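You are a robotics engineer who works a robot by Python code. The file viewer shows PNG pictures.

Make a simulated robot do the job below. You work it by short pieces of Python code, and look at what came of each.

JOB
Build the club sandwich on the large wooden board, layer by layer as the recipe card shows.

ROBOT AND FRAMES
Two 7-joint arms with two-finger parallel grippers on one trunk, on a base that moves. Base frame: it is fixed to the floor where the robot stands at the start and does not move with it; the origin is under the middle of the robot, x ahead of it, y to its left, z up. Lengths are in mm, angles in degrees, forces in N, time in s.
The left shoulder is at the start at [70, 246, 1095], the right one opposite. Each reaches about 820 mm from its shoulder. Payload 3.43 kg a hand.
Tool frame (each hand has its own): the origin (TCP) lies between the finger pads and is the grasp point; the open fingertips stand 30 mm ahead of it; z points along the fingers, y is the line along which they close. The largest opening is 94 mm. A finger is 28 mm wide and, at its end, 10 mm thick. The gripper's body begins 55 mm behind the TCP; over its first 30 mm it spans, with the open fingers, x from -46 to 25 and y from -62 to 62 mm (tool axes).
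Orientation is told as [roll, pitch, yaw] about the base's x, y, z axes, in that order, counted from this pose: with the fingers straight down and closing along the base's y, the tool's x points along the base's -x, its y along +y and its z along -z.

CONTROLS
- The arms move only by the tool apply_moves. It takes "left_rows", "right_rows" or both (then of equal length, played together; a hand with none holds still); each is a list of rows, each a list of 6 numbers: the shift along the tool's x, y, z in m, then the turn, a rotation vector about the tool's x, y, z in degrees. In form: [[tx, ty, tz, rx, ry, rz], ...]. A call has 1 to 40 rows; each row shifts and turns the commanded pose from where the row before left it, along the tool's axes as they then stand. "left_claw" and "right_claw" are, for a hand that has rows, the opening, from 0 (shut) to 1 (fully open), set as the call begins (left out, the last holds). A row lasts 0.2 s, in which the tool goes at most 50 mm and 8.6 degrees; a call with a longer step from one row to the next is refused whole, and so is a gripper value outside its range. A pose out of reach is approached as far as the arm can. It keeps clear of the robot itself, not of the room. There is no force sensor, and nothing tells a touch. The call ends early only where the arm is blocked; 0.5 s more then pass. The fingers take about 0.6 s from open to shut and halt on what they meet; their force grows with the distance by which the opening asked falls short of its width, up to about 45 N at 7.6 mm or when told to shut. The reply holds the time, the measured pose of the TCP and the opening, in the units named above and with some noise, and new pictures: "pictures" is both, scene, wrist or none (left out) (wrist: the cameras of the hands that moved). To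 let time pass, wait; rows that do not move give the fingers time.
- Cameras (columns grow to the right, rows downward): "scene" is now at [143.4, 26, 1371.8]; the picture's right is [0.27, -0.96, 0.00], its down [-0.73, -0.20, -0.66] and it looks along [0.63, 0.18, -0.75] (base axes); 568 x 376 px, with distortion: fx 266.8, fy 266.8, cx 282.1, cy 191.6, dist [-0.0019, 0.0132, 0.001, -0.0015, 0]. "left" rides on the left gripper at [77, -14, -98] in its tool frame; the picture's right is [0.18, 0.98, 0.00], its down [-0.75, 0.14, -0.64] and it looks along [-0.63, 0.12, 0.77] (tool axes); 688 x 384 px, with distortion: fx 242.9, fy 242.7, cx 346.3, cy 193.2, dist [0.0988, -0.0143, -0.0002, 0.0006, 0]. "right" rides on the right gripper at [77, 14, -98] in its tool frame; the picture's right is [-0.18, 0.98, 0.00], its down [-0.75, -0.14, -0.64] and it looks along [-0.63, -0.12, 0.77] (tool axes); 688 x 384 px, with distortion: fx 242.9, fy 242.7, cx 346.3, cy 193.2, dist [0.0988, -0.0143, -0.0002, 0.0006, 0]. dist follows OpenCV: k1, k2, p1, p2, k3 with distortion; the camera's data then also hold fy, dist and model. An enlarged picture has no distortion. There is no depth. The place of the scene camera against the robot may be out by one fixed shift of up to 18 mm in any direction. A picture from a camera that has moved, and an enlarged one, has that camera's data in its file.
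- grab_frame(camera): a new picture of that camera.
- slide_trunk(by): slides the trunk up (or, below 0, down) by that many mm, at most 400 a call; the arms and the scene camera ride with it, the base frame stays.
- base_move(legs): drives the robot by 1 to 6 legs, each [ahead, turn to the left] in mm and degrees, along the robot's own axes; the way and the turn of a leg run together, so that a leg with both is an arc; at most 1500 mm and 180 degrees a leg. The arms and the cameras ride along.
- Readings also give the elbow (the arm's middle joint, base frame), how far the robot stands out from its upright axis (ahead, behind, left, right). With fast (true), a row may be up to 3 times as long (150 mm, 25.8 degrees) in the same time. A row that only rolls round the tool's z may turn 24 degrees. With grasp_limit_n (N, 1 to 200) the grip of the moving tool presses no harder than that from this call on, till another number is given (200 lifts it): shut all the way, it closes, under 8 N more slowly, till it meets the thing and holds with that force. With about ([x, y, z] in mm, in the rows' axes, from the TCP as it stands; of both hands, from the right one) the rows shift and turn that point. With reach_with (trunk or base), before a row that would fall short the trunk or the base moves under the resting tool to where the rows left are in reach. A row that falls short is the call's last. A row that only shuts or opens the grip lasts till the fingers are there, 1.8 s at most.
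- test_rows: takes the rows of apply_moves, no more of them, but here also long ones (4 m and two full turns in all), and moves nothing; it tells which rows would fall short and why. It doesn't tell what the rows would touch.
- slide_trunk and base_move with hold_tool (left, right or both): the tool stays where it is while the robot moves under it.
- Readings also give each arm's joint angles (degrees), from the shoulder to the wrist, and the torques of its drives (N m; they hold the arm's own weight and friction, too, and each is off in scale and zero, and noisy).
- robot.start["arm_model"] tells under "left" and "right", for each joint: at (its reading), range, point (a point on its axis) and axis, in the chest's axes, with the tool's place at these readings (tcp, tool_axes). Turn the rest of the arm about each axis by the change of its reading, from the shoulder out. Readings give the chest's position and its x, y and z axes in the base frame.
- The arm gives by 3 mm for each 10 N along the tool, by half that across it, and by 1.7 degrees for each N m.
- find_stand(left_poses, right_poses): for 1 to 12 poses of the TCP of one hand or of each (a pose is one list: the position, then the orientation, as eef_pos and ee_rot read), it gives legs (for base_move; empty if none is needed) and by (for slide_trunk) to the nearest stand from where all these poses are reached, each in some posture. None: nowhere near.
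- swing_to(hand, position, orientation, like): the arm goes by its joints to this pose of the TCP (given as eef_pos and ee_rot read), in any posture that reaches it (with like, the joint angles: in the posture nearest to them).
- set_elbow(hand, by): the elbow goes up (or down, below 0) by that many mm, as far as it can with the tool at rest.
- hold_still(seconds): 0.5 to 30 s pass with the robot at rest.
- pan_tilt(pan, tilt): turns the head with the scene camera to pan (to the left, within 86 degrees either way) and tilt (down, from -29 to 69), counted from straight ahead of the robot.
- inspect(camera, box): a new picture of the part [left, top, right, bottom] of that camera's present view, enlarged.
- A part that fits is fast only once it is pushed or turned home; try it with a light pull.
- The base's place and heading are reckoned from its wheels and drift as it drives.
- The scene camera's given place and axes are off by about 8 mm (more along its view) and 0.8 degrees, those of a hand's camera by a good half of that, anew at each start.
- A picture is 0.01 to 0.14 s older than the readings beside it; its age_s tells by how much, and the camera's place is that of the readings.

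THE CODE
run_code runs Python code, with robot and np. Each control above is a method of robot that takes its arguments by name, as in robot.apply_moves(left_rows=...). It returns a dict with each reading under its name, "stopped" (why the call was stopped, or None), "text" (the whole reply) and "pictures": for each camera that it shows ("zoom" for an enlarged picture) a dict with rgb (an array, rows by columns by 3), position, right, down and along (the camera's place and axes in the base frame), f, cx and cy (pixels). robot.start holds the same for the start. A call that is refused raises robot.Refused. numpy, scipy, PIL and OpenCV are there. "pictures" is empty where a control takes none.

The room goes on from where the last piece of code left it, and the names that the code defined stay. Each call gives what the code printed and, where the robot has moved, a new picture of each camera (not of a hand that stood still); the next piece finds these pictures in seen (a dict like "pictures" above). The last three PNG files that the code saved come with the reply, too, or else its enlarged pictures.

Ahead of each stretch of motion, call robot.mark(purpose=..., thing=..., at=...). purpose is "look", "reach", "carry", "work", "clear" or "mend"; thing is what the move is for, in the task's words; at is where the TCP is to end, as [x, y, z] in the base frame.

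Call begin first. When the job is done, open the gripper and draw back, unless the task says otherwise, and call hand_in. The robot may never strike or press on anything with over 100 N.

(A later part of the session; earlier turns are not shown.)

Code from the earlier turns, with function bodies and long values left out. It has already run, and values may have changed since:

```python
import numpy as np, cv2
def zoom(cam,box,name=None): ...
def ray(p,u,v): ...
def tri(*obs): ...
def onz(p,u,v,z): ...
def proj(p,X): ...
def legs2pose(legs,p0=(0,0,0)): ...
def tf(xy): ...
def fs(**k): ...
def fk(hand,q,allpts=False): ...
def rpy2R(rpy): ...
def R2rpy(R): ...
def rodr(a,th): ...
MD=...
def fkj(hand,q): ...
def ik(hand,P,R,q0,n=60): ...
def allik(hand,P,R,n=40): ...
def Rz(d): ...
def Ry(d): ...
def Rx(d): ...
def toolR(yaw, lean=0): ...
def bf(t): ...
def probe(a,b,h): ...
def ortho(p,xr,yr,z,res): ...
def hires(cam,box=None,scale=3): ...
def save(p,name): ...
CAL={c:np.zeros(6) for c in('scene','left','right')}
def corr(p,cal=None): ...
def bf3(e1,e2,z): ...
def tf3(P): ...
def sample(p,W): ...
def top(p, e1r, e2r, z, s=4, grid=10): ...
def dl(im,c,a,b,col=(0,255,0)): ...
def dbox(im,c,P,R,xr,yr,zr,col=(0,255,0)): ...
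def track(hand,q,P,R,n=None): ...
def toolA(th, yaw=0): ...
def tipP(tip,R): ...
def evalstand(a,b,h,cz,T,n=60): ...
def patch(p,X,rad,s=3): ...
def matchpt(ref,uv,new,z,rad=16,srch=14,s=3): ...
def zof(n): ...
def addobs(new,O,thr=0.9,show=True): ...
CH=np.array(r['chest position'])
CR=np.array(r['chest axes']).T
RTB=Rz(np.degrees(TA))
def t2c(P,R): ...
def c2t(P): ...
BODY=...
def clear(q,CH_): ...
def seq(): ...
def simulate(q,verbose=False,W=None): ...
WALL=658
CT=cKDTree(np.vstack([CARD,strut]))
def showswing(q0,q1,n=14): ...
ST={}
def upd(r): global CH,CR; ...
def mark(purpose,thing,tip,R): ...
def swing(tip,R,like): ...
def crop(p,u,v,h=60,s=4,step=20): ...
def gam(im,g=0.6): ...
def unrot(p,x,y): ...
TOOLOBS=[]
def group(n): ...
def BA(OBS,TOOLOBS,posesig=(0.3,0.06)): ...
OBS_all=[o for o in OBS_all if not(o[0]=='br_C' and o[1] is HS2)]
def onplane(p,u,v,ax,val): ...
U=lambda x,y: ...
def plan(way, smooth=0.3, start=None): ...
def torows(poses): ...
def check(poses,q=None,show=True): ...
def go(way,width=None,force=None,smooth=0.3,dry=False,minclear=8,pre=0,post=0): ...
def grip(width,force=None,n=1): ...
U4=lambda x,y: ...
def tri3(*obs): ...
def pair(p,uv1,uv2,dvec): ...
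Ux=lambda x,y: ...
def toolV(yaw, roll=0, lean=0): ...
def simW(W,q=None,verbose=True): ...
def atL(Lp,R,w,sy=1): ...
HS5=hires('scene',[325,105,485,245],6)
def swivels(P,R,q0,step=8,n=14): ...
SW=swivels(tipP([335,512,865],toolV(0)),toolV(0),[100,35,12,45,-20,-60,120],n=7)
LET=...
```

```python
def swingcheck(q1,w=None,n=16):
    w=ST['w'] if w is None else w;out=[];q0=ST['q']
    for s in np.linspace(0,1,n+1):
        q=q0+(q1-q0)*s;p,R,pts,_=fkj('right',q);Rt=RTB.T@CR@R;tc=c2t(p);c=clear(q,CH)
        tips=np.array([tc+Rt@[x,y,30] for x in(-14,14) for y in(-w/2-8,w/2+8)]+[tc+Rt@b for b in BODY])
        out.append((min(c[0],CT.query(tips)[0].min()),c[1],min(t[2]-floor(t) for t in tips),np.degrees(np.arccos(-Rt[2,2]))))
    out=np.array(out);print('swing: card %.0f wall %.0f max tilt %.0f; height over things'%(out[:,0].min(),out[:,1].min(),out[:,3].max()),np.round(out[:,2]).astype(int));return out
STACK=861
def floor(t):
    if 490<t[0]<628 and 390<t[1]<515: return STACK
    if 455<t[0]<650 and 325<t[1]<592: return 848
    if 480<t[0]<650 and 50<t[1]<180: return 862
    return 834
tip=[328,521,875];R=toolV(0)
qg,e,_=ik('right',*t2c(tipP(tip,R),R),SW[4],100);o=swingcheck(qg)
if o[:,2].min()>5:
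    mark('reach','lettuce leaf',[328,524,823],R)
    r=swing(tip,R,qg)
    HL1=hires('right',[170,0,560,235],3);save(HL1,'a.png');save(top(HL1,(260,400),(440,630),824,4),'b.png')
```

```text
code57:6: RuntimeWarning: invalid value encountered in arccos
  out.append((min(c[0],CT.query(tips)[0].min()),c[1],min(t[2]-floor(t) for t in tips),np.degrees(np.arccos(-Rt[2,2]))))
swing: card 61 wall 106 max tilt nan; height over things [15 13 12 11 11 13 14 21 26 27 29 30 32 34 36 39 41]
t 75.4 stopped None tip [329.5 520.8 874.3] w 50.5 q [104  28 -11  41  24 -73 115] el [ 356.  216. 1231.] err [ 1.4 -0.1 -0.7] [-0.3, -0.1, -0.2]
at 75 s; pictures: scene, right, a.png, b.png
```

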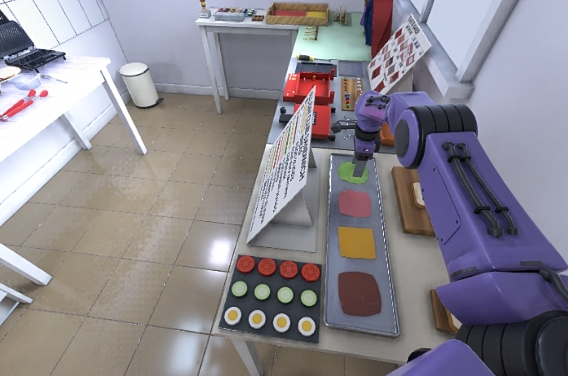

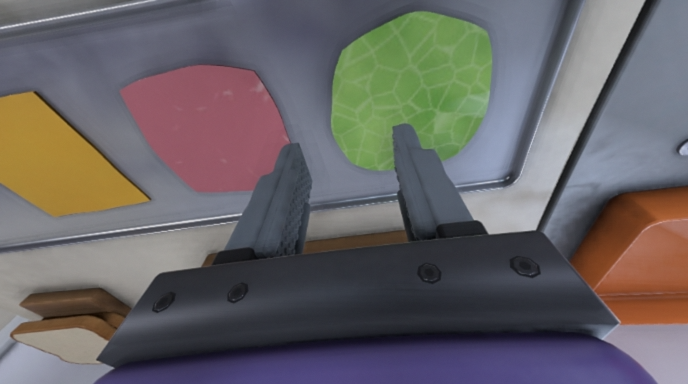

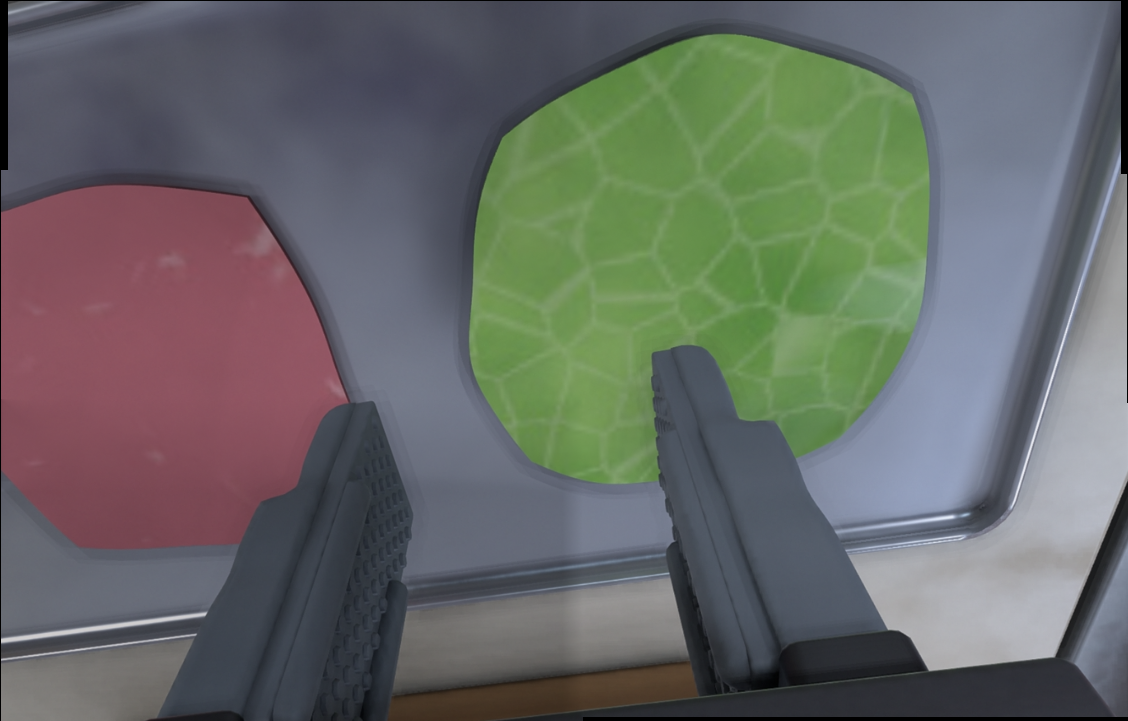

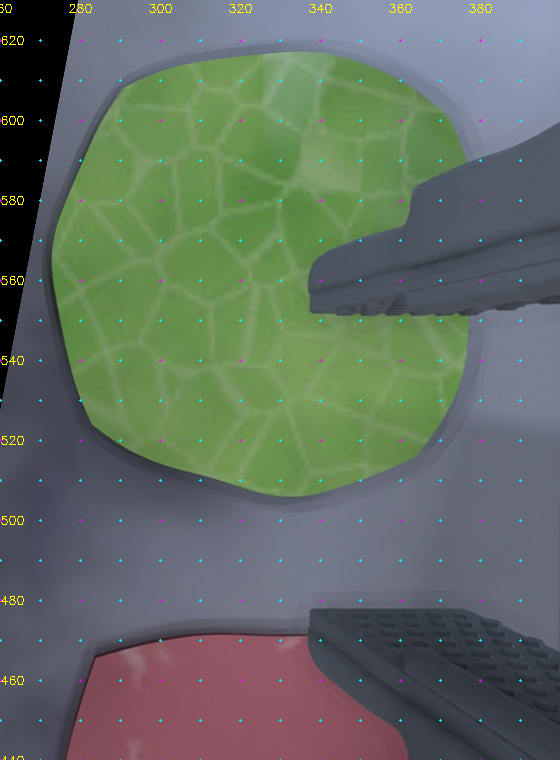

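```python
addobs(HL1,OBS_all,0.9)
addobs(HS5,OBS_all,0.9)
cal,PT,GZ=BA(OBS_all,TOOLOBS);CAL.update(cal)
for n in PT:
    if n[:2]=='sh': print(n,tf3(PT[n]))
for e in [(283,524),(315,513),(333,510),(360,519),(325,535),(325,560),(325,590),(291,606),(275,565)]:
    uv=proj(corr(HS5),bf3(*e,824.5))[0];u,sc,d=matchpt(HS5,uv,HL1,824.5,rad=7,srch=6,s=4)
    if u is not None: print(e,round(sc,2),tri3((HS5,*uv),(HL1,*u)))
save(hires('scene',[330,150,385,200],6),'a.png')
```

```text
sh_ch1:0.99(-1.1,0.8) sh_ham2:0.99(-1.4,1.0) sh_ch0:0.98(-1.0,0.6) sh_ham3:0.96(-1.3,1.0) sh_ham0:0.97(-1.4,0.9) sh_ham1:0.99(-1.7,1.2) sh_let:0.99(-1.8,1.0)
scene [-7.2, 2.12, -0.06, -0.04, -0.43, 0.41] +- [2.53, 2.05, 1.3, 0.18, 0.23, 0.13]
left [-2.87, 2.47, -0.83, -0.68, -0.21, -0.56] +- [2.3, 3.02, 3.04, 0.23, 0.18, 0.24]
right [-2.75, 0.64, 2.78, 0.28, -0.03, -0.08] +- [0.52, 0.52, 0.93, 0.12, 0.17, 0.1]
odo [-0.  -1.5 -0.2] finger [ 1.1  0.3 -0.5] {'br_': 874.9, 'cuc': 832.3, 'egg': 833.3, 'sh_': 824.7, 'sl': 823.9, 'tom': 833.9} [0.9 2.5 2.6 2.6 2.7 2.5] rms 0.50 max 3.6
sh_beef0 [274.8 176.9 824.7]
sh_beef1 [360.4 185.7 824.7]
sh_beef2 [370.4  95.8 824.7]
sh_beef3 [285.8  84.6 824.7]
sh_ch0 [273.4 322.6 824.7]
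sh_ch1 [370.6 327.8 824.9]
sh_ch2 [372.7 234.  824.7]
sh_ch3 [280.6 229.  824.7]
sh_ham0 [285.5 467.1 824.7]
sh_ham1 [369.1 465.8 824.7]
sh_ham2 [366.8 371.9 824.7]
sh_ham3 [279.2 373.8 824.7]
sh_let [325.1 558.3 824.7]
(283, 524) 0.74 (array([283.4, 523.5, 825.1]), [0.6, 0.6])
(315, 513) 0.84 (array([315.7, 513.3, 824.5]), [0.7, 0.7])
(333, 510) 0.72 (array([331.8, 509.5, 824.3]), [1.2, 1.2])
(360, 519) 0.75 (array([361.1, 519.9, 824.5]), [1.2, 1.2])
(325, 535) 0.94 (array([325.7, 535.6, 824.3]), [0.7, 0.7])
(325, 560) 0.97 (array([326. , 561.4, 823.7]), [0.8, 0.8])
(325, 590) 0.86 (array([326. , 591.3, 823.9]), [0.9, 0.9])
(291, 606) 0.91 (array([292.1, 608.5, 822.6]), [0.8, 0.8])
(275, 565) 0.57 (array([275.3, 565.8, 823.8]), [0.2, 0.2])
at 75 s; pictures: a.png
```

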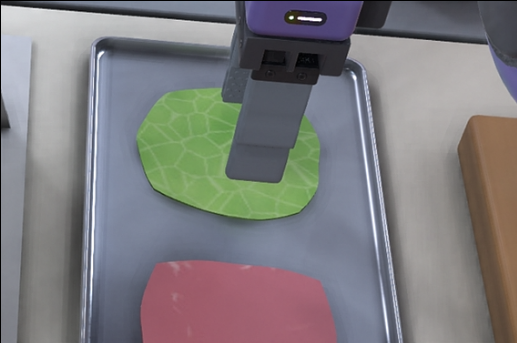

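```python
R=toolV(0)
r=go([([329,528.5,835],R,70),([329,528.5,821.5],R,20)],width=30)
print(r['right_joint torques'])
Hx=hires('right',[270,40,480,200],4);save(np.rot90(Hx['rgb'],2).copy(),'a.png')
```

```text
sim: 8 rows, card 49 wall 230 joint margin 22 err 0.2 lowest body 906 [ 89  29  -6  24  28 -76 116] el [ 357.  215. 1159.]
t 77.5 stopped None tip [328.3 529.5 825.5] w 29.8 q [ 88  29  -5  23  29 -78 116] el [ 356.  212. 1155.] err [-0.7  1.   4. ] [-0.0, -0.1, -0.1]
[11.8, 1.36, 0.51, -5.05, 0.03, 0.16, 0.05]
at 78 s; pictures: scene, right, a.png
```

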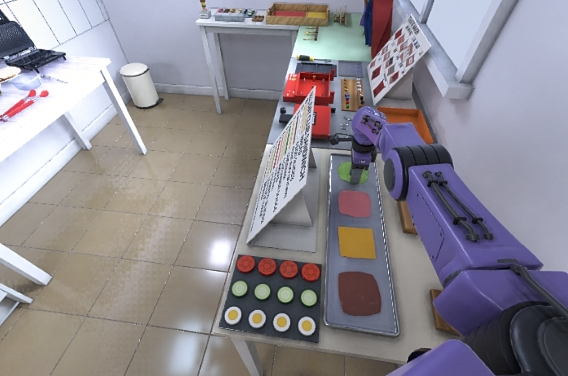

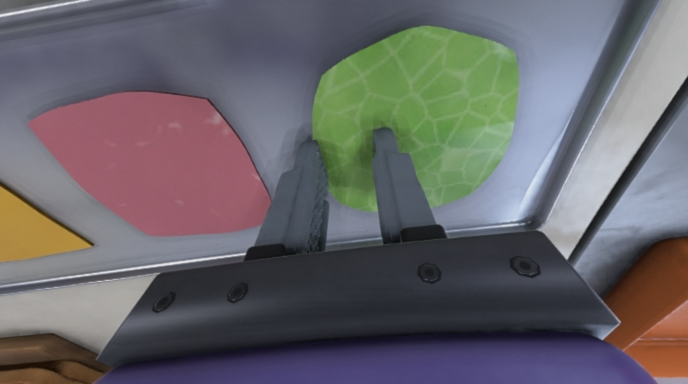

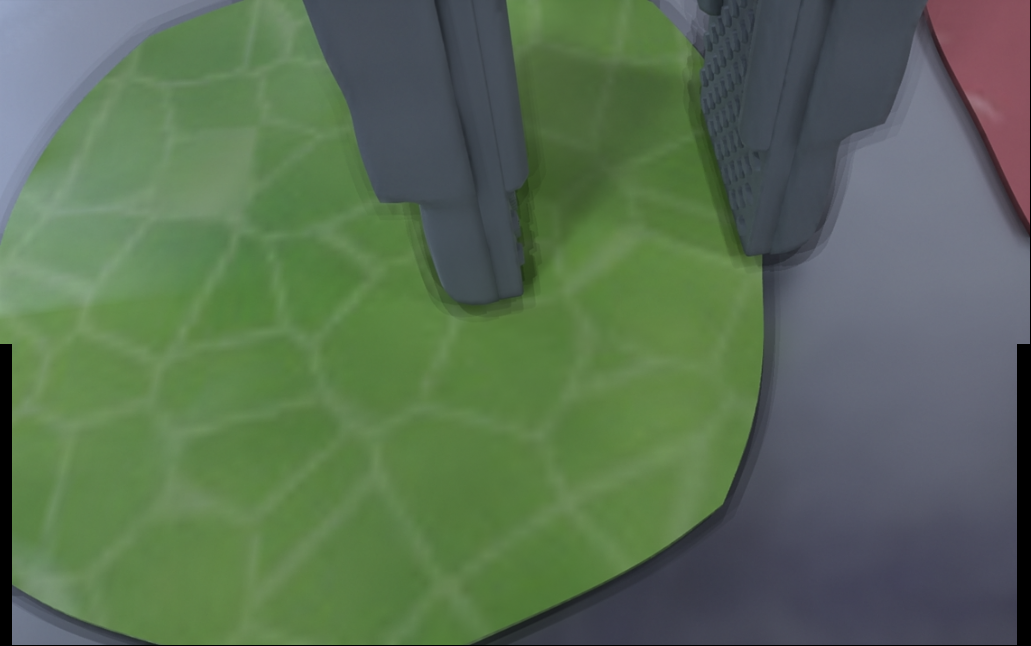

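```python
r=go([([329,528.5,823.3],R,15)],width=0,force=6,smooth=0.1,post=3)
Hx=hires('right',[270,40,480,200],4);save(np.rot90(Hx['rgb'],2).copy(),'a.png')
save(hires('scene',[330,150,385,200],6),'b.png')
```

```text
sim: 2 rows, card 49 wall 230 joint margin 19 err 0.1 lowest body 907 [ 87  29  -5  21  29 -78 117] el [ 357.  212. 1151.]
t 80.5 stopped None tip [328.5 529.7 825.6] w 2.9 q [ 89  29  -6  25  28 -76 116] el [ 360.  217. 1164.] err [-0.5  1.1  2.3] [0.3, -0.0, -0.1]
at 80 s; pictures: scene, right, a.png, b.png
```

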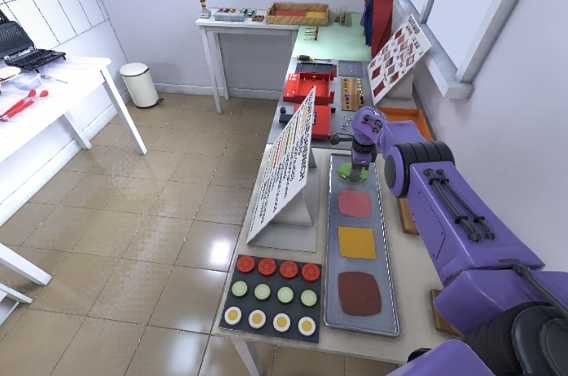

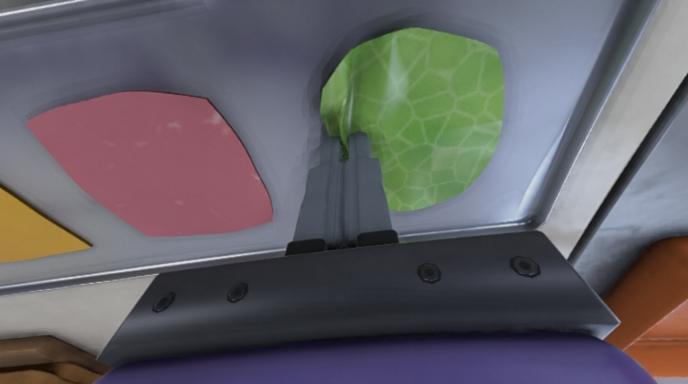

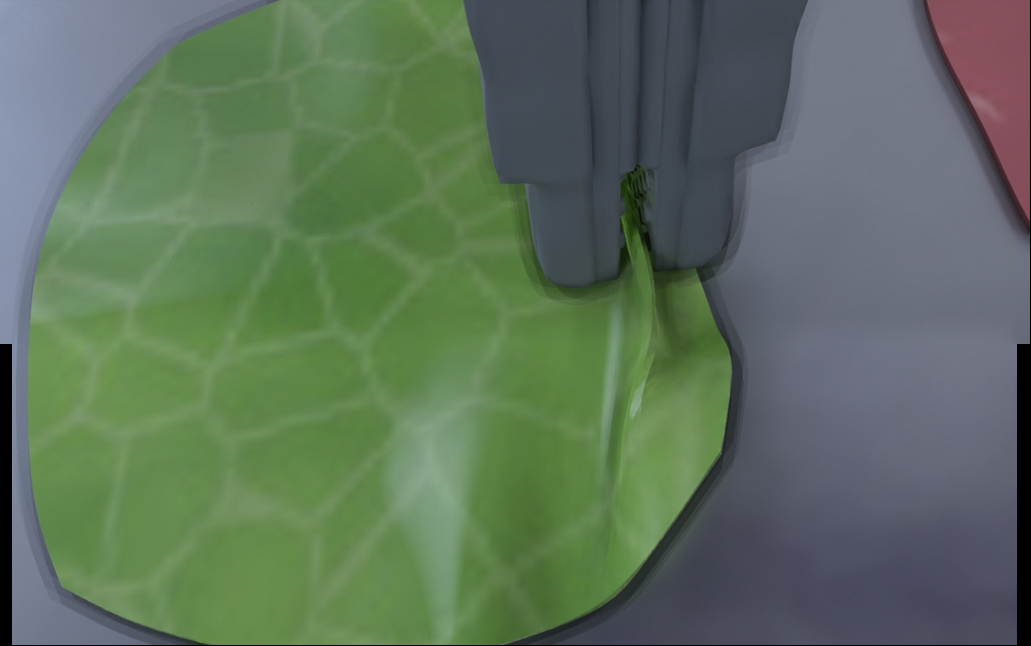

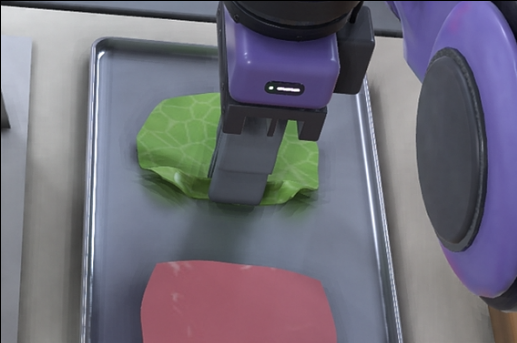

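```python
mark('carry','lettuce leaf',[558,425,866],R)
r=go([([330,535,870],R,70),([345,538,925],R,90),([400,525,950],R,100)],smooth=0.4)
Hx=hires('right',[240,0,520,235],3);save(np.rot90(Hx['rgb'],2).copy(),'a.png')
Hs=hires('scene',[330,110,430,200],6);save(Hs,'b.png')
```

```text
sim: 12 rows, card 51 wall 200 joint margin 22 err 0.3 lowest body 912 [117  34 -15  46  22 -79 111] el [ 395.  207. 1276.]
t 83.2 stopped None tip [400.1 524.8 948.3] w 2.9 q [117  34 -16  46  22 -78 111] el [ 397.  206. 1276.] err [ 0.1 -0.1 -1.7] [-0.2, 0.0, -0.0]
at 83 s; pictures: scene, right, a.png, b.png
```

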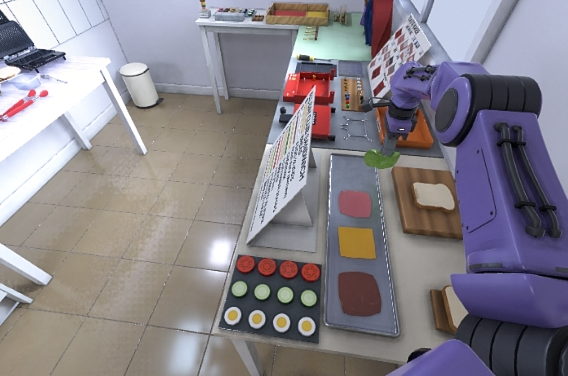

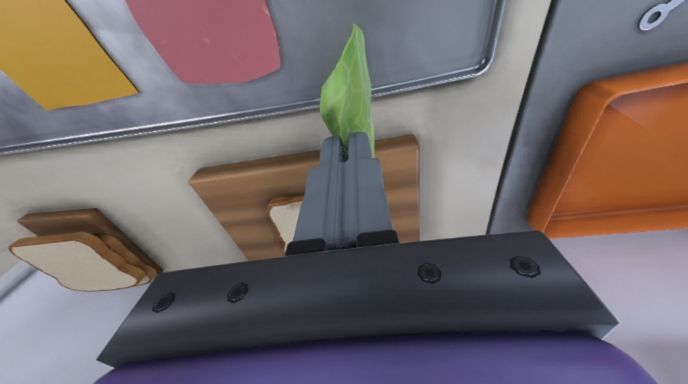

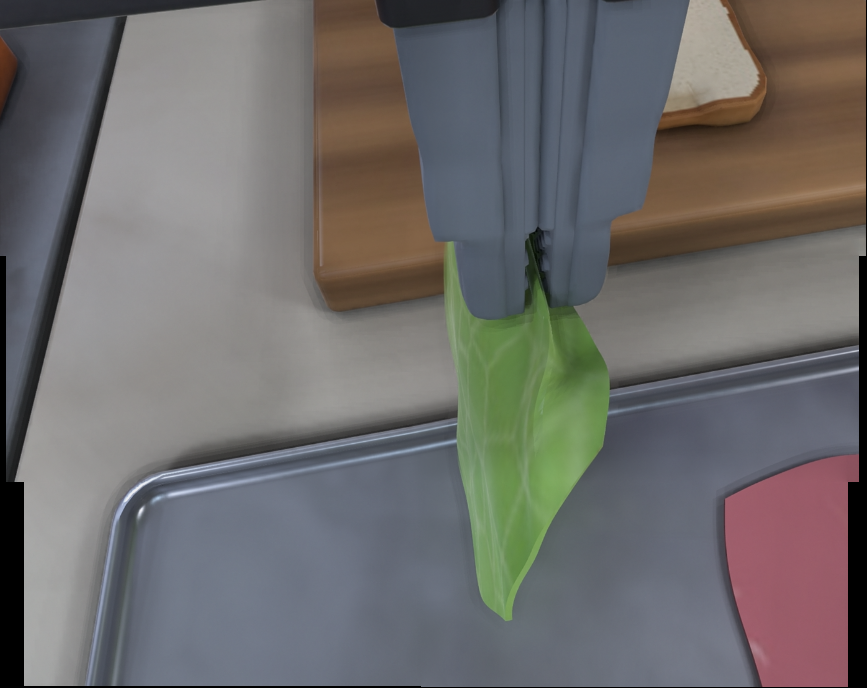

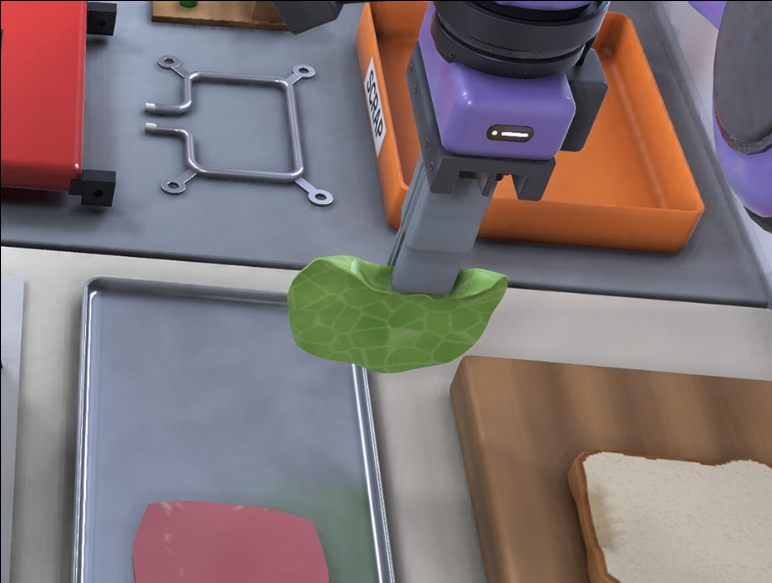

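```python
for e2 in (526,530,534):
    print(e2,[onplane(Hs,*uv,1,e2) for uv in [(395,372),(288,305),(506,280),(465,353),(425,293)]])
H2=Hx['rgb'].shape
print(tri3((Hs,290,318),(Hx,H2[1]-1-506,H2[0]-1-618)))
save(top(Hs,(490,630),(440,520),860.5,4),'a.png')
```

```text
526 [array([404.8, 526. , 881. ]), array([340.3, 526. , 920.8]), array([441.3, 526. , 948.4]), array([436. , 526. , 898.4]), array([405.3, 526. , 936. ])]
530 [array([406.2, 530. , 877.4]), array([341.3, 530. , 917.4]), array([442.9, 530. , 945.2]), array([437.5, 530. , 895. ]), array([406.7, 530. , 932.8])]
534 [array([407.5, 534. , 873.9]), array([342.2, 534. , 914.1]), array([444.4, 534. , 942.1]), array([439. , 534. , 891.5]), array([408. , 534. , 929.5])]
(array([344.4, 537. , 902.9]), [1.4, 1.4])
at 83 s; pictures: a.png
```

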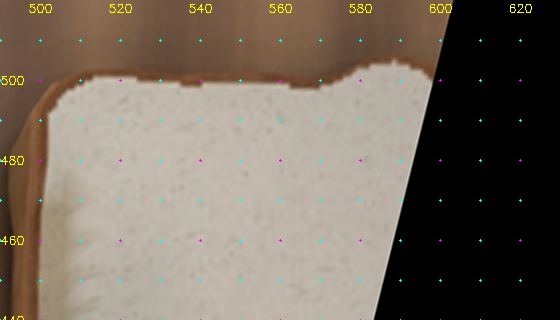

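```python
r=go([([540,505,952],R,130),([562,503,945],R,80),([562,503,931],R,50),([562,480,925],R,60),([562,457,908],R,60),([562,440,886],R,60),([562,433,866],R,40)],smooth=0.4)
Hx=hires('right',[200,0,540,235],3);save(np.rot90(Hx['rgb'],2).copy(),'a.png');save(top(Hx,(480,640),(370,530),862,4),'b.png')
Hs=hires('scene',[390,150,480,240],6);save(Hs,'c.png')
```

```text
sim: 20 rows, card 118 wall 38 joint margin 36 err 0.3 lowest body 951 [132  48 -31  71  10 -54  88] el [ 486.  183. 1297.]
t 87.9 stopped None tip [562.1 433.  866.6] w 2.9 q [132  48 -31  70  11 -54  87] el [ 482.  186. 1296.] err [0.1 0.1 0.6] [-0.2, 0.0, -0.0]
at 88 s; pictures: scene, right, a.png, b.png, c.png
```

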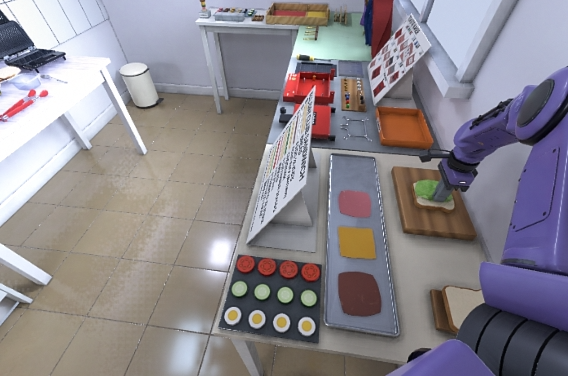

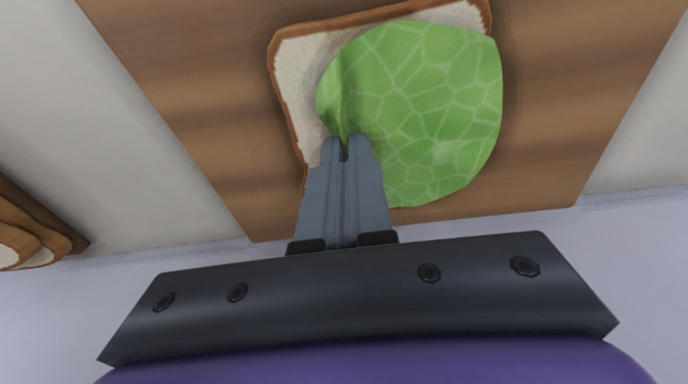

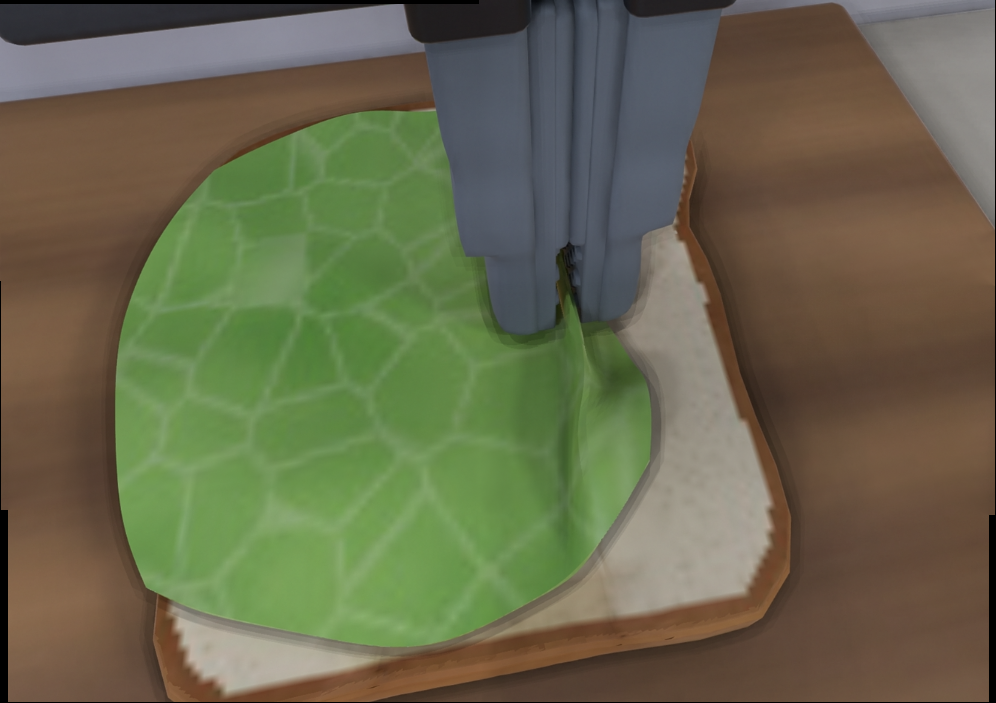

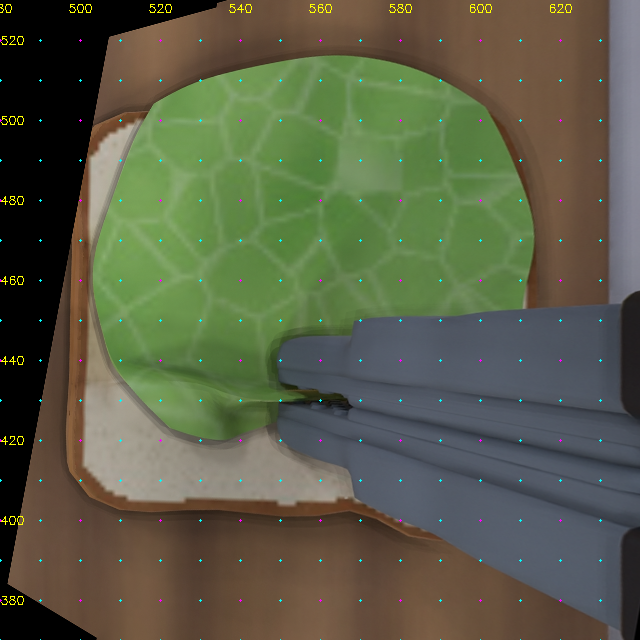

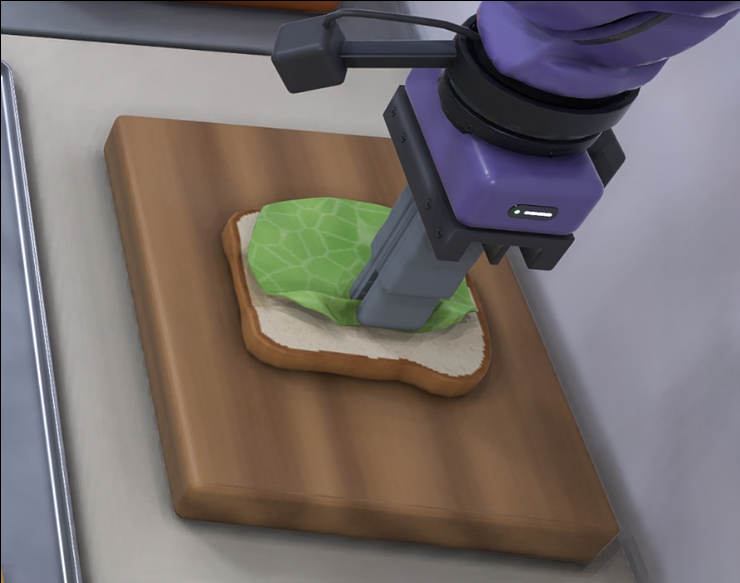

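```python
r=go([([562,425.5,865],R,25)],smooth=0.2)
mark('clear','lettuce leaf',[562,422,895],R)
r=grip(34,n=1)
Hx=hires('right',[200,0,540,235],3);save(np.rot90(Hx['rgb'],2).copy(),'a.png');save(top(Hx,(480,640),(370,530),862,4),'b.png')
```

```text
sim: 3 rows, card 281 wall 38 joint margin 37 err 0.0 lowest body 950 [133  48 -33  73  11 -52  86] el [ 484.  182. 1302.]
t 89.1 stopped None tip [561.3 427.1 864.7] w 2.9 q [133  48 -32  73  11 -52  86] el [ 485.  184. 1302.] err [-0.7  1.7 -0.3] [-0.2, 0.0, -0.0]
t 89.7 stopped None tip [561.4 427.  864.7] w 34.1 q [133  48 -32  73  11 -52  86] el [ 485.  184. 1302.] err [-0.6  1.6 -0.3] [-0.2, 0.0, -0.0]
at 90 s; pictures: scene, right, a.png, b.png
```

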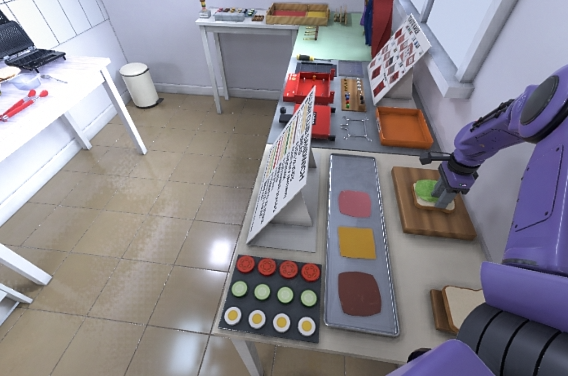

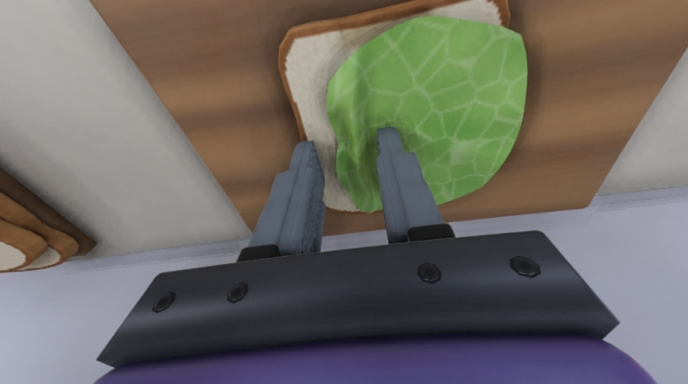

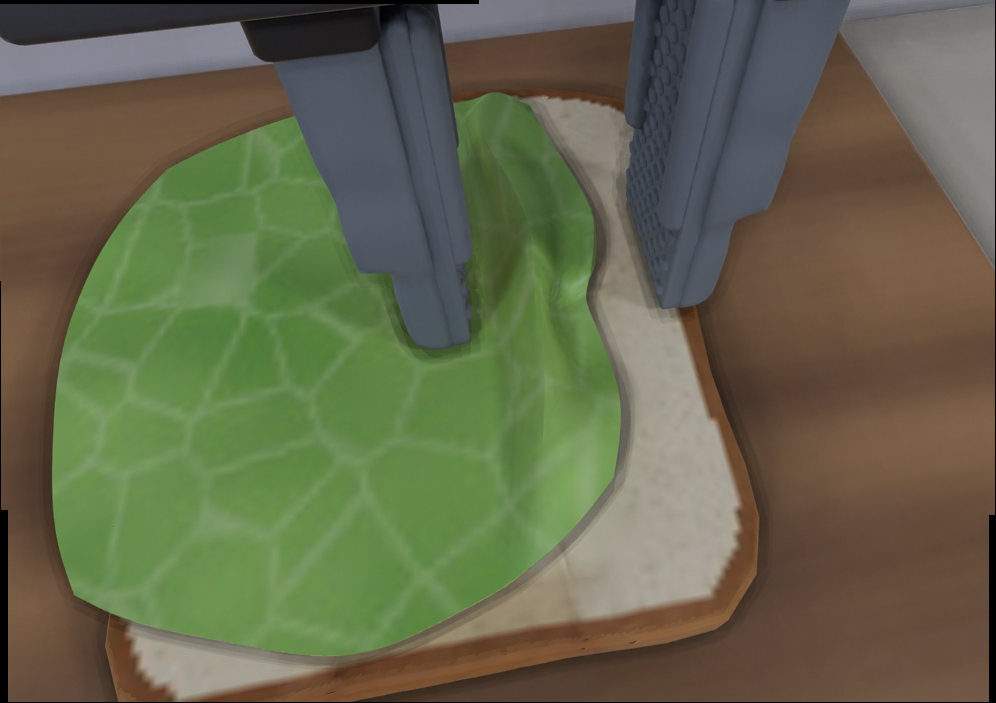

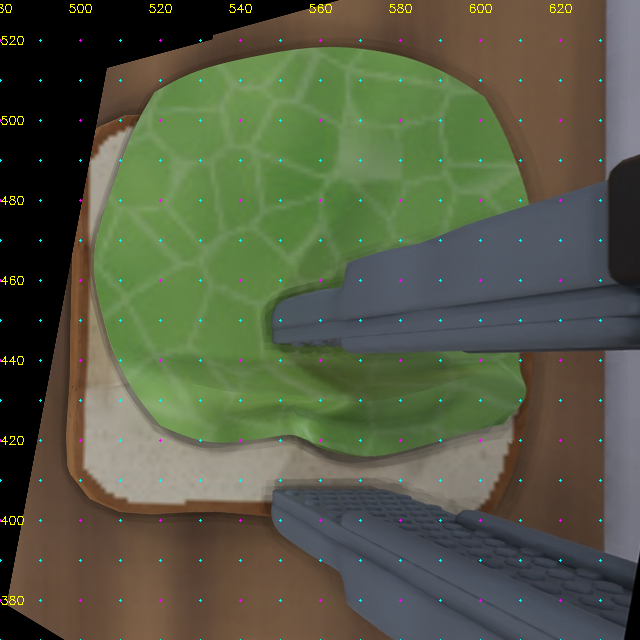

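```python
mark('work','lettuce leaf',[561,412,863.5],R)
r=go([([561.5,424,863.5],R,15),([561,411,863.5],R,25)],smooth=0.2)
Hx=hires('right',[200,0,540,235],3);save(np.rot90(Hx['rgb'],2).copy(),'a.png');save(top(Hx,(480,640),(370,530),862,4),'b.png')
```

```text
sim: 5 rows, card 280 wall 38 joint margin 34 err 0.0 lowest body 948 [136  47 -35  78  10 -49  85] el [ 484.  177. 1312.]
t 91.1 stopped None tip [560.5 411.3 862. ] w 34.3 q [136  47 -35  78  10 -49  85] el [ 483.  180. 1310.] err [-0.5  0.4 -1.5] [-0.1, 0.0, -0.1]
at 91 s; pictures: scene, right, a.png, b.png
```

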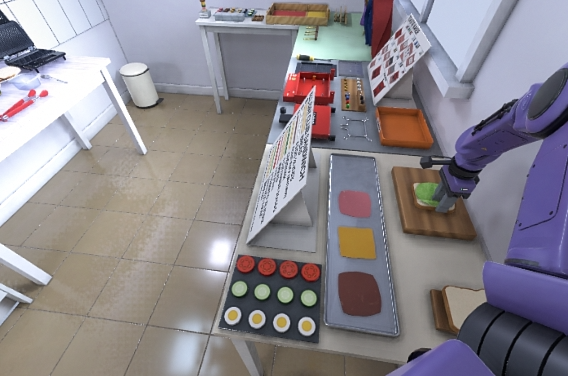

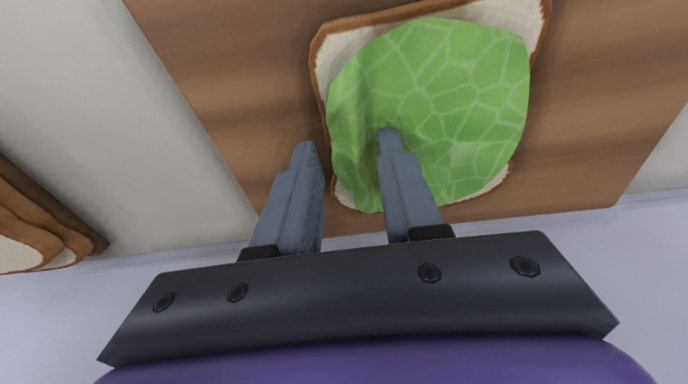

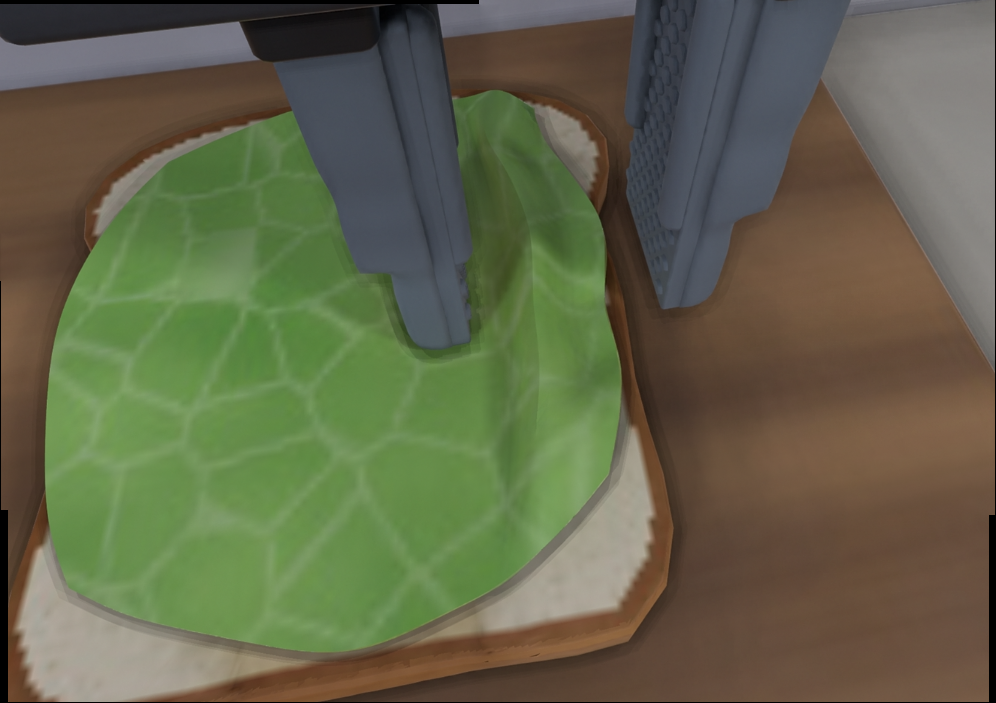

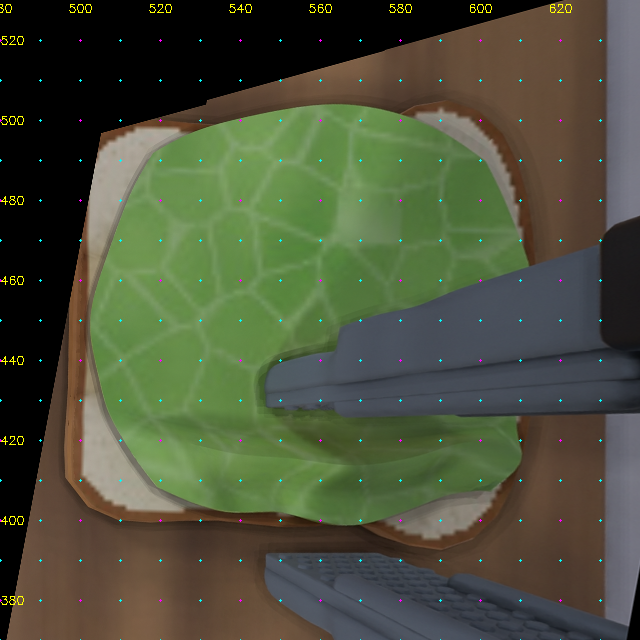

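```python
D={n:tf3(PT[n]) for n in PT if n[:3] in('tom','cuc','egg')}
for n in sorted(D): print(n,D[n])
OFF=7
def dtip(c,yaw,z,o=None):
    o=OFF if o is None else o
    return np.array([c[0]-o*np.cos(np.radians(yaw)),c[1]-o*np.sin(np.radians(yaw)),z])
def cyc(names,targets,zp,lean):
    W=[]
    for n,t in zip(names,targets):
        Rp,Rq=toolV(135,0,lean),toolV(45,0,lean)
        W+=[('',dtip(D[n],135,865),Rp),(n,dtip(D[n],135,827),Rp),('',dtip(D[n],135,865),Rp),('',[320,215,905],toolV(110,0,lean)),('',dtip(t,45,zp+30),Rq),('place',dtip(t,45,zp),Rq),('',dtip(t,45,zp+30),Rq),('',[320,215,905],toolV(110,0,lean))]
    return W
TT=[(579,473.5),(579,425.5),(528,473.5),(528,425.5)]
WT=cyc(['tom3','tom2','tom1','tom0'],TT,867,5)
Rp=toolV(135,0,5)
SW=swivels(tipP(dtip(D['tom3'],135,865),Rp),Rp,[116,45,33,130,-90,-55,81],step=6,n=6)
for q in SW: print(np.round(q).astype(int),np.round(clear(q,CH)[2]),simW(WT[1:],q,False)[0])
```

```text
cuc0 [ 35.8 102.6 832.3]
cuc1 [ 92.1 103.1 832.3]
cuc2 [148.1 102.8 832.4]
cuc3 [204.4 103.5 832.3]
egg0 [ 36.3  40.2 833.3]
egg1 [ 92.1  40.4 833.3]
egg2 [148.1  40.7 833.3]
egg3 [204.4  41.  833.3]
tom0 [ 35.9 167.7 834. ]
tom1 [ 92.  168.2 833.9]
tom2 [147.9 168.8 833.8]
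tom3 [204.1 168.2 833.9]
[143  15   5 134 -72 -16  65] [ 335.  126. 1400.] [-1.  21.4  1.   7.5]
[142  21   7 134 -77 -23  70] [ 360.  141. 1390.] [ 0.9 21.4  1.3  0.1]
[141  28  10 134 -80 -30  73] [ 390.  156. 1375.] [ 0.9 21.4  1.   1.1]
[139  36  13 134 -82 -38  75] [ 420.  168. 1355.] [ 0.9 21.4  1.   2. ]
[137  43  16 134 -84 -46  77] [ 448.  178. 1332.] [ 0.9 21.4  1.   5.1]
[133  50  21 134 -84 -54  78] [ 472.  184. 1306.] [ 0.9 21.4  1.   8.3]
[129  57  26 134 -85 -61  79] [ 493.  186. 1280.] [ 0.9 11.7  1.   8.4]
[123  62  33 134 -85 -67  79] [ 509.  186. 1255.] [ 34.2 -37.4   1.  172.6]
[116  66  40 134 -85 -73  80] [ 521.  185. 1234.] [  6.9 -43.4   1.  596.1]
[109  69  48 134 -86 -77  80] [ 530.  183. 1216.] [  0.9 -49.3   6.4   0.1]
[101  71  56 134 -86 -81  80] [ 536.  180. 1201.] [  0.9 -52.3   6.4   0. ]
[ 93  72  64 134 -86 -84  80] [ 541.  177. 1188.] [  0.9 -53.1   6.4   0. ]
[ 85  73  73 134 -86 -86  81] [ 545.  174. 1176.] [  0.9 -52.6   6.4   0. ]
at 91 s; pictures: none, as the robot has not moved
```

```python
simW(WT[1:],SW[4]);print();simW(WT[1:],SW[10]);print()
CH0=CH.copy();CH=CH0+[0,0,62]
SW2=swivels(tipP(dtip(D['tom3'],135,865),Rp),Rp,[116,45,33,130,-90,-55,81],step=6,n=6)
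for q in SW2: print(np.round(q).astype(int),np.round(clear(q,CH)[2]),simW(WT[1:],q,False)[0])
CH=CH0
```

```text
tom3       [128  42  17 131 -93 -43  82] card,wall [ 45. 176.] el [ 427.  193. 1309.] err 0.0
           [169  48 -18 137 -72 -44  71] card,wall [36. 70.] el [ 533.  109. 1372.] err 5.1
           [144  64 -14  65 -29 -64  67] card,wall [116.  21.] el [ 550.  158. 1273.] err 2.7
place      [136  66  -8  63 -29 -61  65] card,wall [289.  21.] el [ 547.  166. 1256.] err 0.0
tom2       [129  18  17 124 -79 -27  79] card,wall [ 23. 249.] el [ 318.  166. 1345.] err 0.0
           [159  59 -33  81 -29 -54  66] card,wall [105.  21.] el [ 555.  136. 1314.] err 1.1
place      [154  62 -30  79 -32 -52  66] card,wall [289.  21.] el [ 557.  144. 1295.] err 0.0
tom1       [126  10  22 115 -64 -28  71] card,wall [ 13. 270.] el [ 275.  152. 1339.] err 0.0
place      [133  59  -9  68 -26 -57  69] card,wall [240.  72.] el [ 518.  177. 1274.] err 0.0
tom0       [120   7  29 105 -57 -36  70] card,wall [ 22. 280.] el [ 254.  154. 1316.] err 0.0
place      [149  58 -24  84 -33 -50  73] card,wall [240.  67.] el [ 536.  154. 1305.] err 0.0

tom3       [ 96  68  54 131 -93 -75  80] card,wall [45. 80.] el [ 523.  187. 1191.] err 0.0
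place      [105  85  53  63 -60 -81  81] card,wall [289.  10.] el [ 593.  137. 1189.] err 0.0
tom2       [ 97  54  56 124 -88 -73  85] card,wall [ 23. 144.] el [ 459.  211. 1199.] err 0.0
place      [113  98  53  79 -70 -87  89] card,wall [289. -28.] el [ 631.   90. 1171.] err 0.0
tom1       [ 96  42  57 115 -84 -71  86] card,wall [ 13. 204.] el [ 399.  218. 1204.] err 0.0
place      [110  82  48  68 -60 -80  88] card,wall [240.  20.] el [ 583.  146. 1196.] err 0.0
tom0       [ 96  31  58 105 -78 -70  85] card,wall [ 11. 237.] el [ 341.  214. 1208.] err 0.0
place      [119  95  46  84 -70 -87  97] card,wall [240. -19.] el [ 622.  103. 1174.] err 0.0

[ 129   11    5  128 -111  -12  102] [ 294.  154. 1412.] [-1.9 21.4  1.  11.3]
[ 128   16    7  128 -105  -17   96] [ 316.  166. 1406.] [-1.9 21.4  1.  11.3]
[ 127   23   10  128 -101  -24   91] [ 344.  179. 1396.] [ 0.9 21.4 11.1  0.1]
[126  31  13 128 -99 -31  88] [ 376.  191. 1380.] [ 0.9 21.2  5.3  0.1]
[123  38  17 128 -98 -39  86] [ 407.  199. 1360.] [  0.9 -37.1   1.    0.3]
[120  45  22 128 -97 -47  84] [ 436.  203. 1338.] [  0.9 -37.1   1.    0.3]
[116  52  27 128 -97 -53  83] [ 461.  204. 1315.] [  0.9 -37.1   1.    0.3]
[110  57  34 128 -97 -60  82] [ 481.  202. 1292.] [  0.9 -40.1   1.    0.3]
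[104  61  41 128 -97 -65  81] [ 497.  198. 1272.] [  6.9 -45.5   1.   93.4]
[ 97  65  49 128 -97 -69  81] [ 509.  194. 1254.] [  0.9 -47.3  11.1   0.3]
[ 89  67  57 128 -97 -73  80] [ 518.  189. 1238.] [  0.9 -46.2  11.1   0. ]
[ 81  69  66 128 -97 -76  80] [ 526.  184. 1224.] [  0.9 -44.4  11.1   0. ]
[ 73  70  74 128 -97 -79  79] [ 532.  178. 1212.] [  0.9 -42.4  11.1   0. ]
at 91 s; pictures: none, as the robot has not moved
```

```python
def clear(q,CH_):
    p,R,pts,_=fkj('right',q);g=lambda P:tf3(CR@P+CH_)
    sh,el,wr,tc=g(pts[1]),g(pts[3]),g(pts[5]),g(p);Rt=RTB.T@CR@R
    sph=[(sh+(el-sh)*s,55) for s in(.5,.75,1)]+[(el+(wr-el)*s,43) for s in np.linspace(.15,.9,7)]+[(wr,54),(wr+(tc-wr)*.35,45)]+[(tc+Rt@b,0) for b in BODY]
    P=np.array([s[0] for s in sph]);rad=np.array([s[1] for s in sph])
    return (CT.query(P)[0]-rad).min(),(WALL-P[:,0]-rad).min(),el
def cyc(names,targets,zp,lean,via=(300,175,885),vy=120):
    W=[]
    for n,t in zip(names,targets):
        Rp,Rq=toolV(135,0,lean),toolV(45,0,lean);Rv=toolV(vy,0,lean)
        W+=[('',dtip(D[n],135,860),Rp),(n,dtip(D[n],135,827),Rp),('',dtip(D[n],135,860),Rp),('via',via,Rv),('hov',dtip(t,45,zp+28),Rq),('place',dtip(t,45,zp),Rq),('',dtip(t,45,zp+28),Rq),('',via,Rv)]
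    return W
CH=CH0+[0,0,62]
WT=cyc(['tom3','tom2','tom1','tom0'],TT,867,5)
for q in SW2[1:6]: print(np.round(q).astype(int),simW(WT[1:],q,False)[0])
simW(WT[1:],SW2[3])
CH=CH0
```

```text
[ 128   16    7  128 -105  -17   96] [ 7.1 21.3  4.2  0.3]
[ 127   23   10  128 -101  -24   91] [ 7.1 21.4  4.1  0.3]
[126  31  13 128 -99 -31  88] [ 7.1 21.4  7.2  0.1]
[123  38  17 128 -98 -39  86] [  7.1 -38.9   1.    0.2]
[120  45  22 128 -97 -47  84] [ 11.5 -45.4   1.  320.9]
tom3       [ 117   31   15  124 -108  -32   94] card,wall [ 49. 224.] el [ 367.  204. 1344.] err 0.0
via        [ 142   42   -7  137 -105  -31   93] card,wall [ 46. 143.] el [ 460.  169. 1404.] err 0.0
hov        [124  68   1  59 -31 -59  64] card,wall [107.  21.] el [ 545.  172. 1294.] err 0.1
place      [114  67   7  56 -28 -56  61] card,wall [289.  21.] el [ 535.  179. 1276.] err 0.0
tom2       [113  25  23 117 -95 -34  89] card,wall [ 27. 242.] el [ 331.  202. 1334.] err 0.0
via        [ 142   46   -7  137 -104  -35   91] card,wall [ 28. 125.] el [ 478.  169. 1395.] err 0.0
hov        [151  69 -23  76 -41 -53  70] card,wall [101.  21.] el [ 573.  145. 1323.] err 0.0
place      [142  73 -14  73 -45 -52  71] card,wall [289.  21.] el [ 574.  149. 1301.] err 0.0
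tom1       [110  18  28 108 -84 -36  84] card,wall [ 13. 262.] el [ 291.  192. 1326.] err 0.0
via        [ 142   45   -7  137 -104  -33   91] card,wall [ 11. 130.] el [ 473.  169. 1397.] err 0.0
hov        [125  64   2  65 -33 -57  71] card,wall [97. 62.] el [ 527.  180. 1306.] err 0.0
place      [116  63   7  62 -31 -54  69] card,wall [240.  72.] el [ 519.  187. 1288.] err 0.0
tom0       [105  12  34  98 -73 -41  79] card,wall [ 22. 277.] el [ 262.  184. 1308.] err 0.0
via        [ 142   45   -7  137 -104  -34   91] card,wall [  7. 129.] el [ 474.  169. 1397.] err 0.0
hov        [144  64 -16  81 -42 -50  77] card,wall [98. 52.] el [ 551.  158. 1335.] err 0.0
place      [135  66 -10  78 -44 -48  77] card,wall [240.  55.] el [ 548.  165. 1316.] err 0.0
at 91 s; pictures: none, as the robot has not moved
```

```python
mark('clear','lettuce leaf',[561,411,925],R)
r=robot.slide_trunk(by=62);ST.pop('cP');upd(r);ST['cP'],ST['cR']=ST['P'].copy(),ST['R'].copy();print(CH)
HLT=hires('right',[240,20,520,220],3);save(top(HLT,(480,640),(370,530),862,4),'b.png')
STACK=868
Rp=toolV(135,0,5);tip=dtip(D['tom3'],135,862)
qg,e,_=ik('right',*t2c(tipP(tip,Rp),Rp),SW2[3],100);print(qg,e);o=swingcheck(qg)
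if o[:,2].min()>10 and o[:,0].min()>15:
    mark('reach','tomato slice',dtip(D['tom3'],135,827),Rp)
    r=swing(tip,Rp,qg)
    Hx=hires('right',[230,0,480,200],3);save(top(Hx,(110,250),(70,220),834,5),'a.png')
    HS6=hires('scene',[385,160,480,245],6);save(HS6,'c.png')
```

```text
t 92.5 stopped None tip [562.3 410.9 923.6] w 34.1 q [136  47 -35  77  10 -49  85] el [ 484.  174. 1376.]
[ 656.7 -430.1 1257.7]
[ 124.8   31.    13.   128.2 -100.8  -31.6   89.1] 0.03189288229241874
swing: card 22 wall 43 max tilt 13; height over things [56 44 34 26 36 31 35 31 27 23 20 18 17 18 19 22 27]
t 95.2 stopped None tip [208.5 162.8 862.2] w 34.1 q [ 125   30   12  128 -101  -30   90] el [ 368.  192. 1378.] err [-0.6 -0.5  0.2] [0.07, 0.07, -0.0]
at 95 s; pictures: scene, right, left, b.png, a.png, c.png
```

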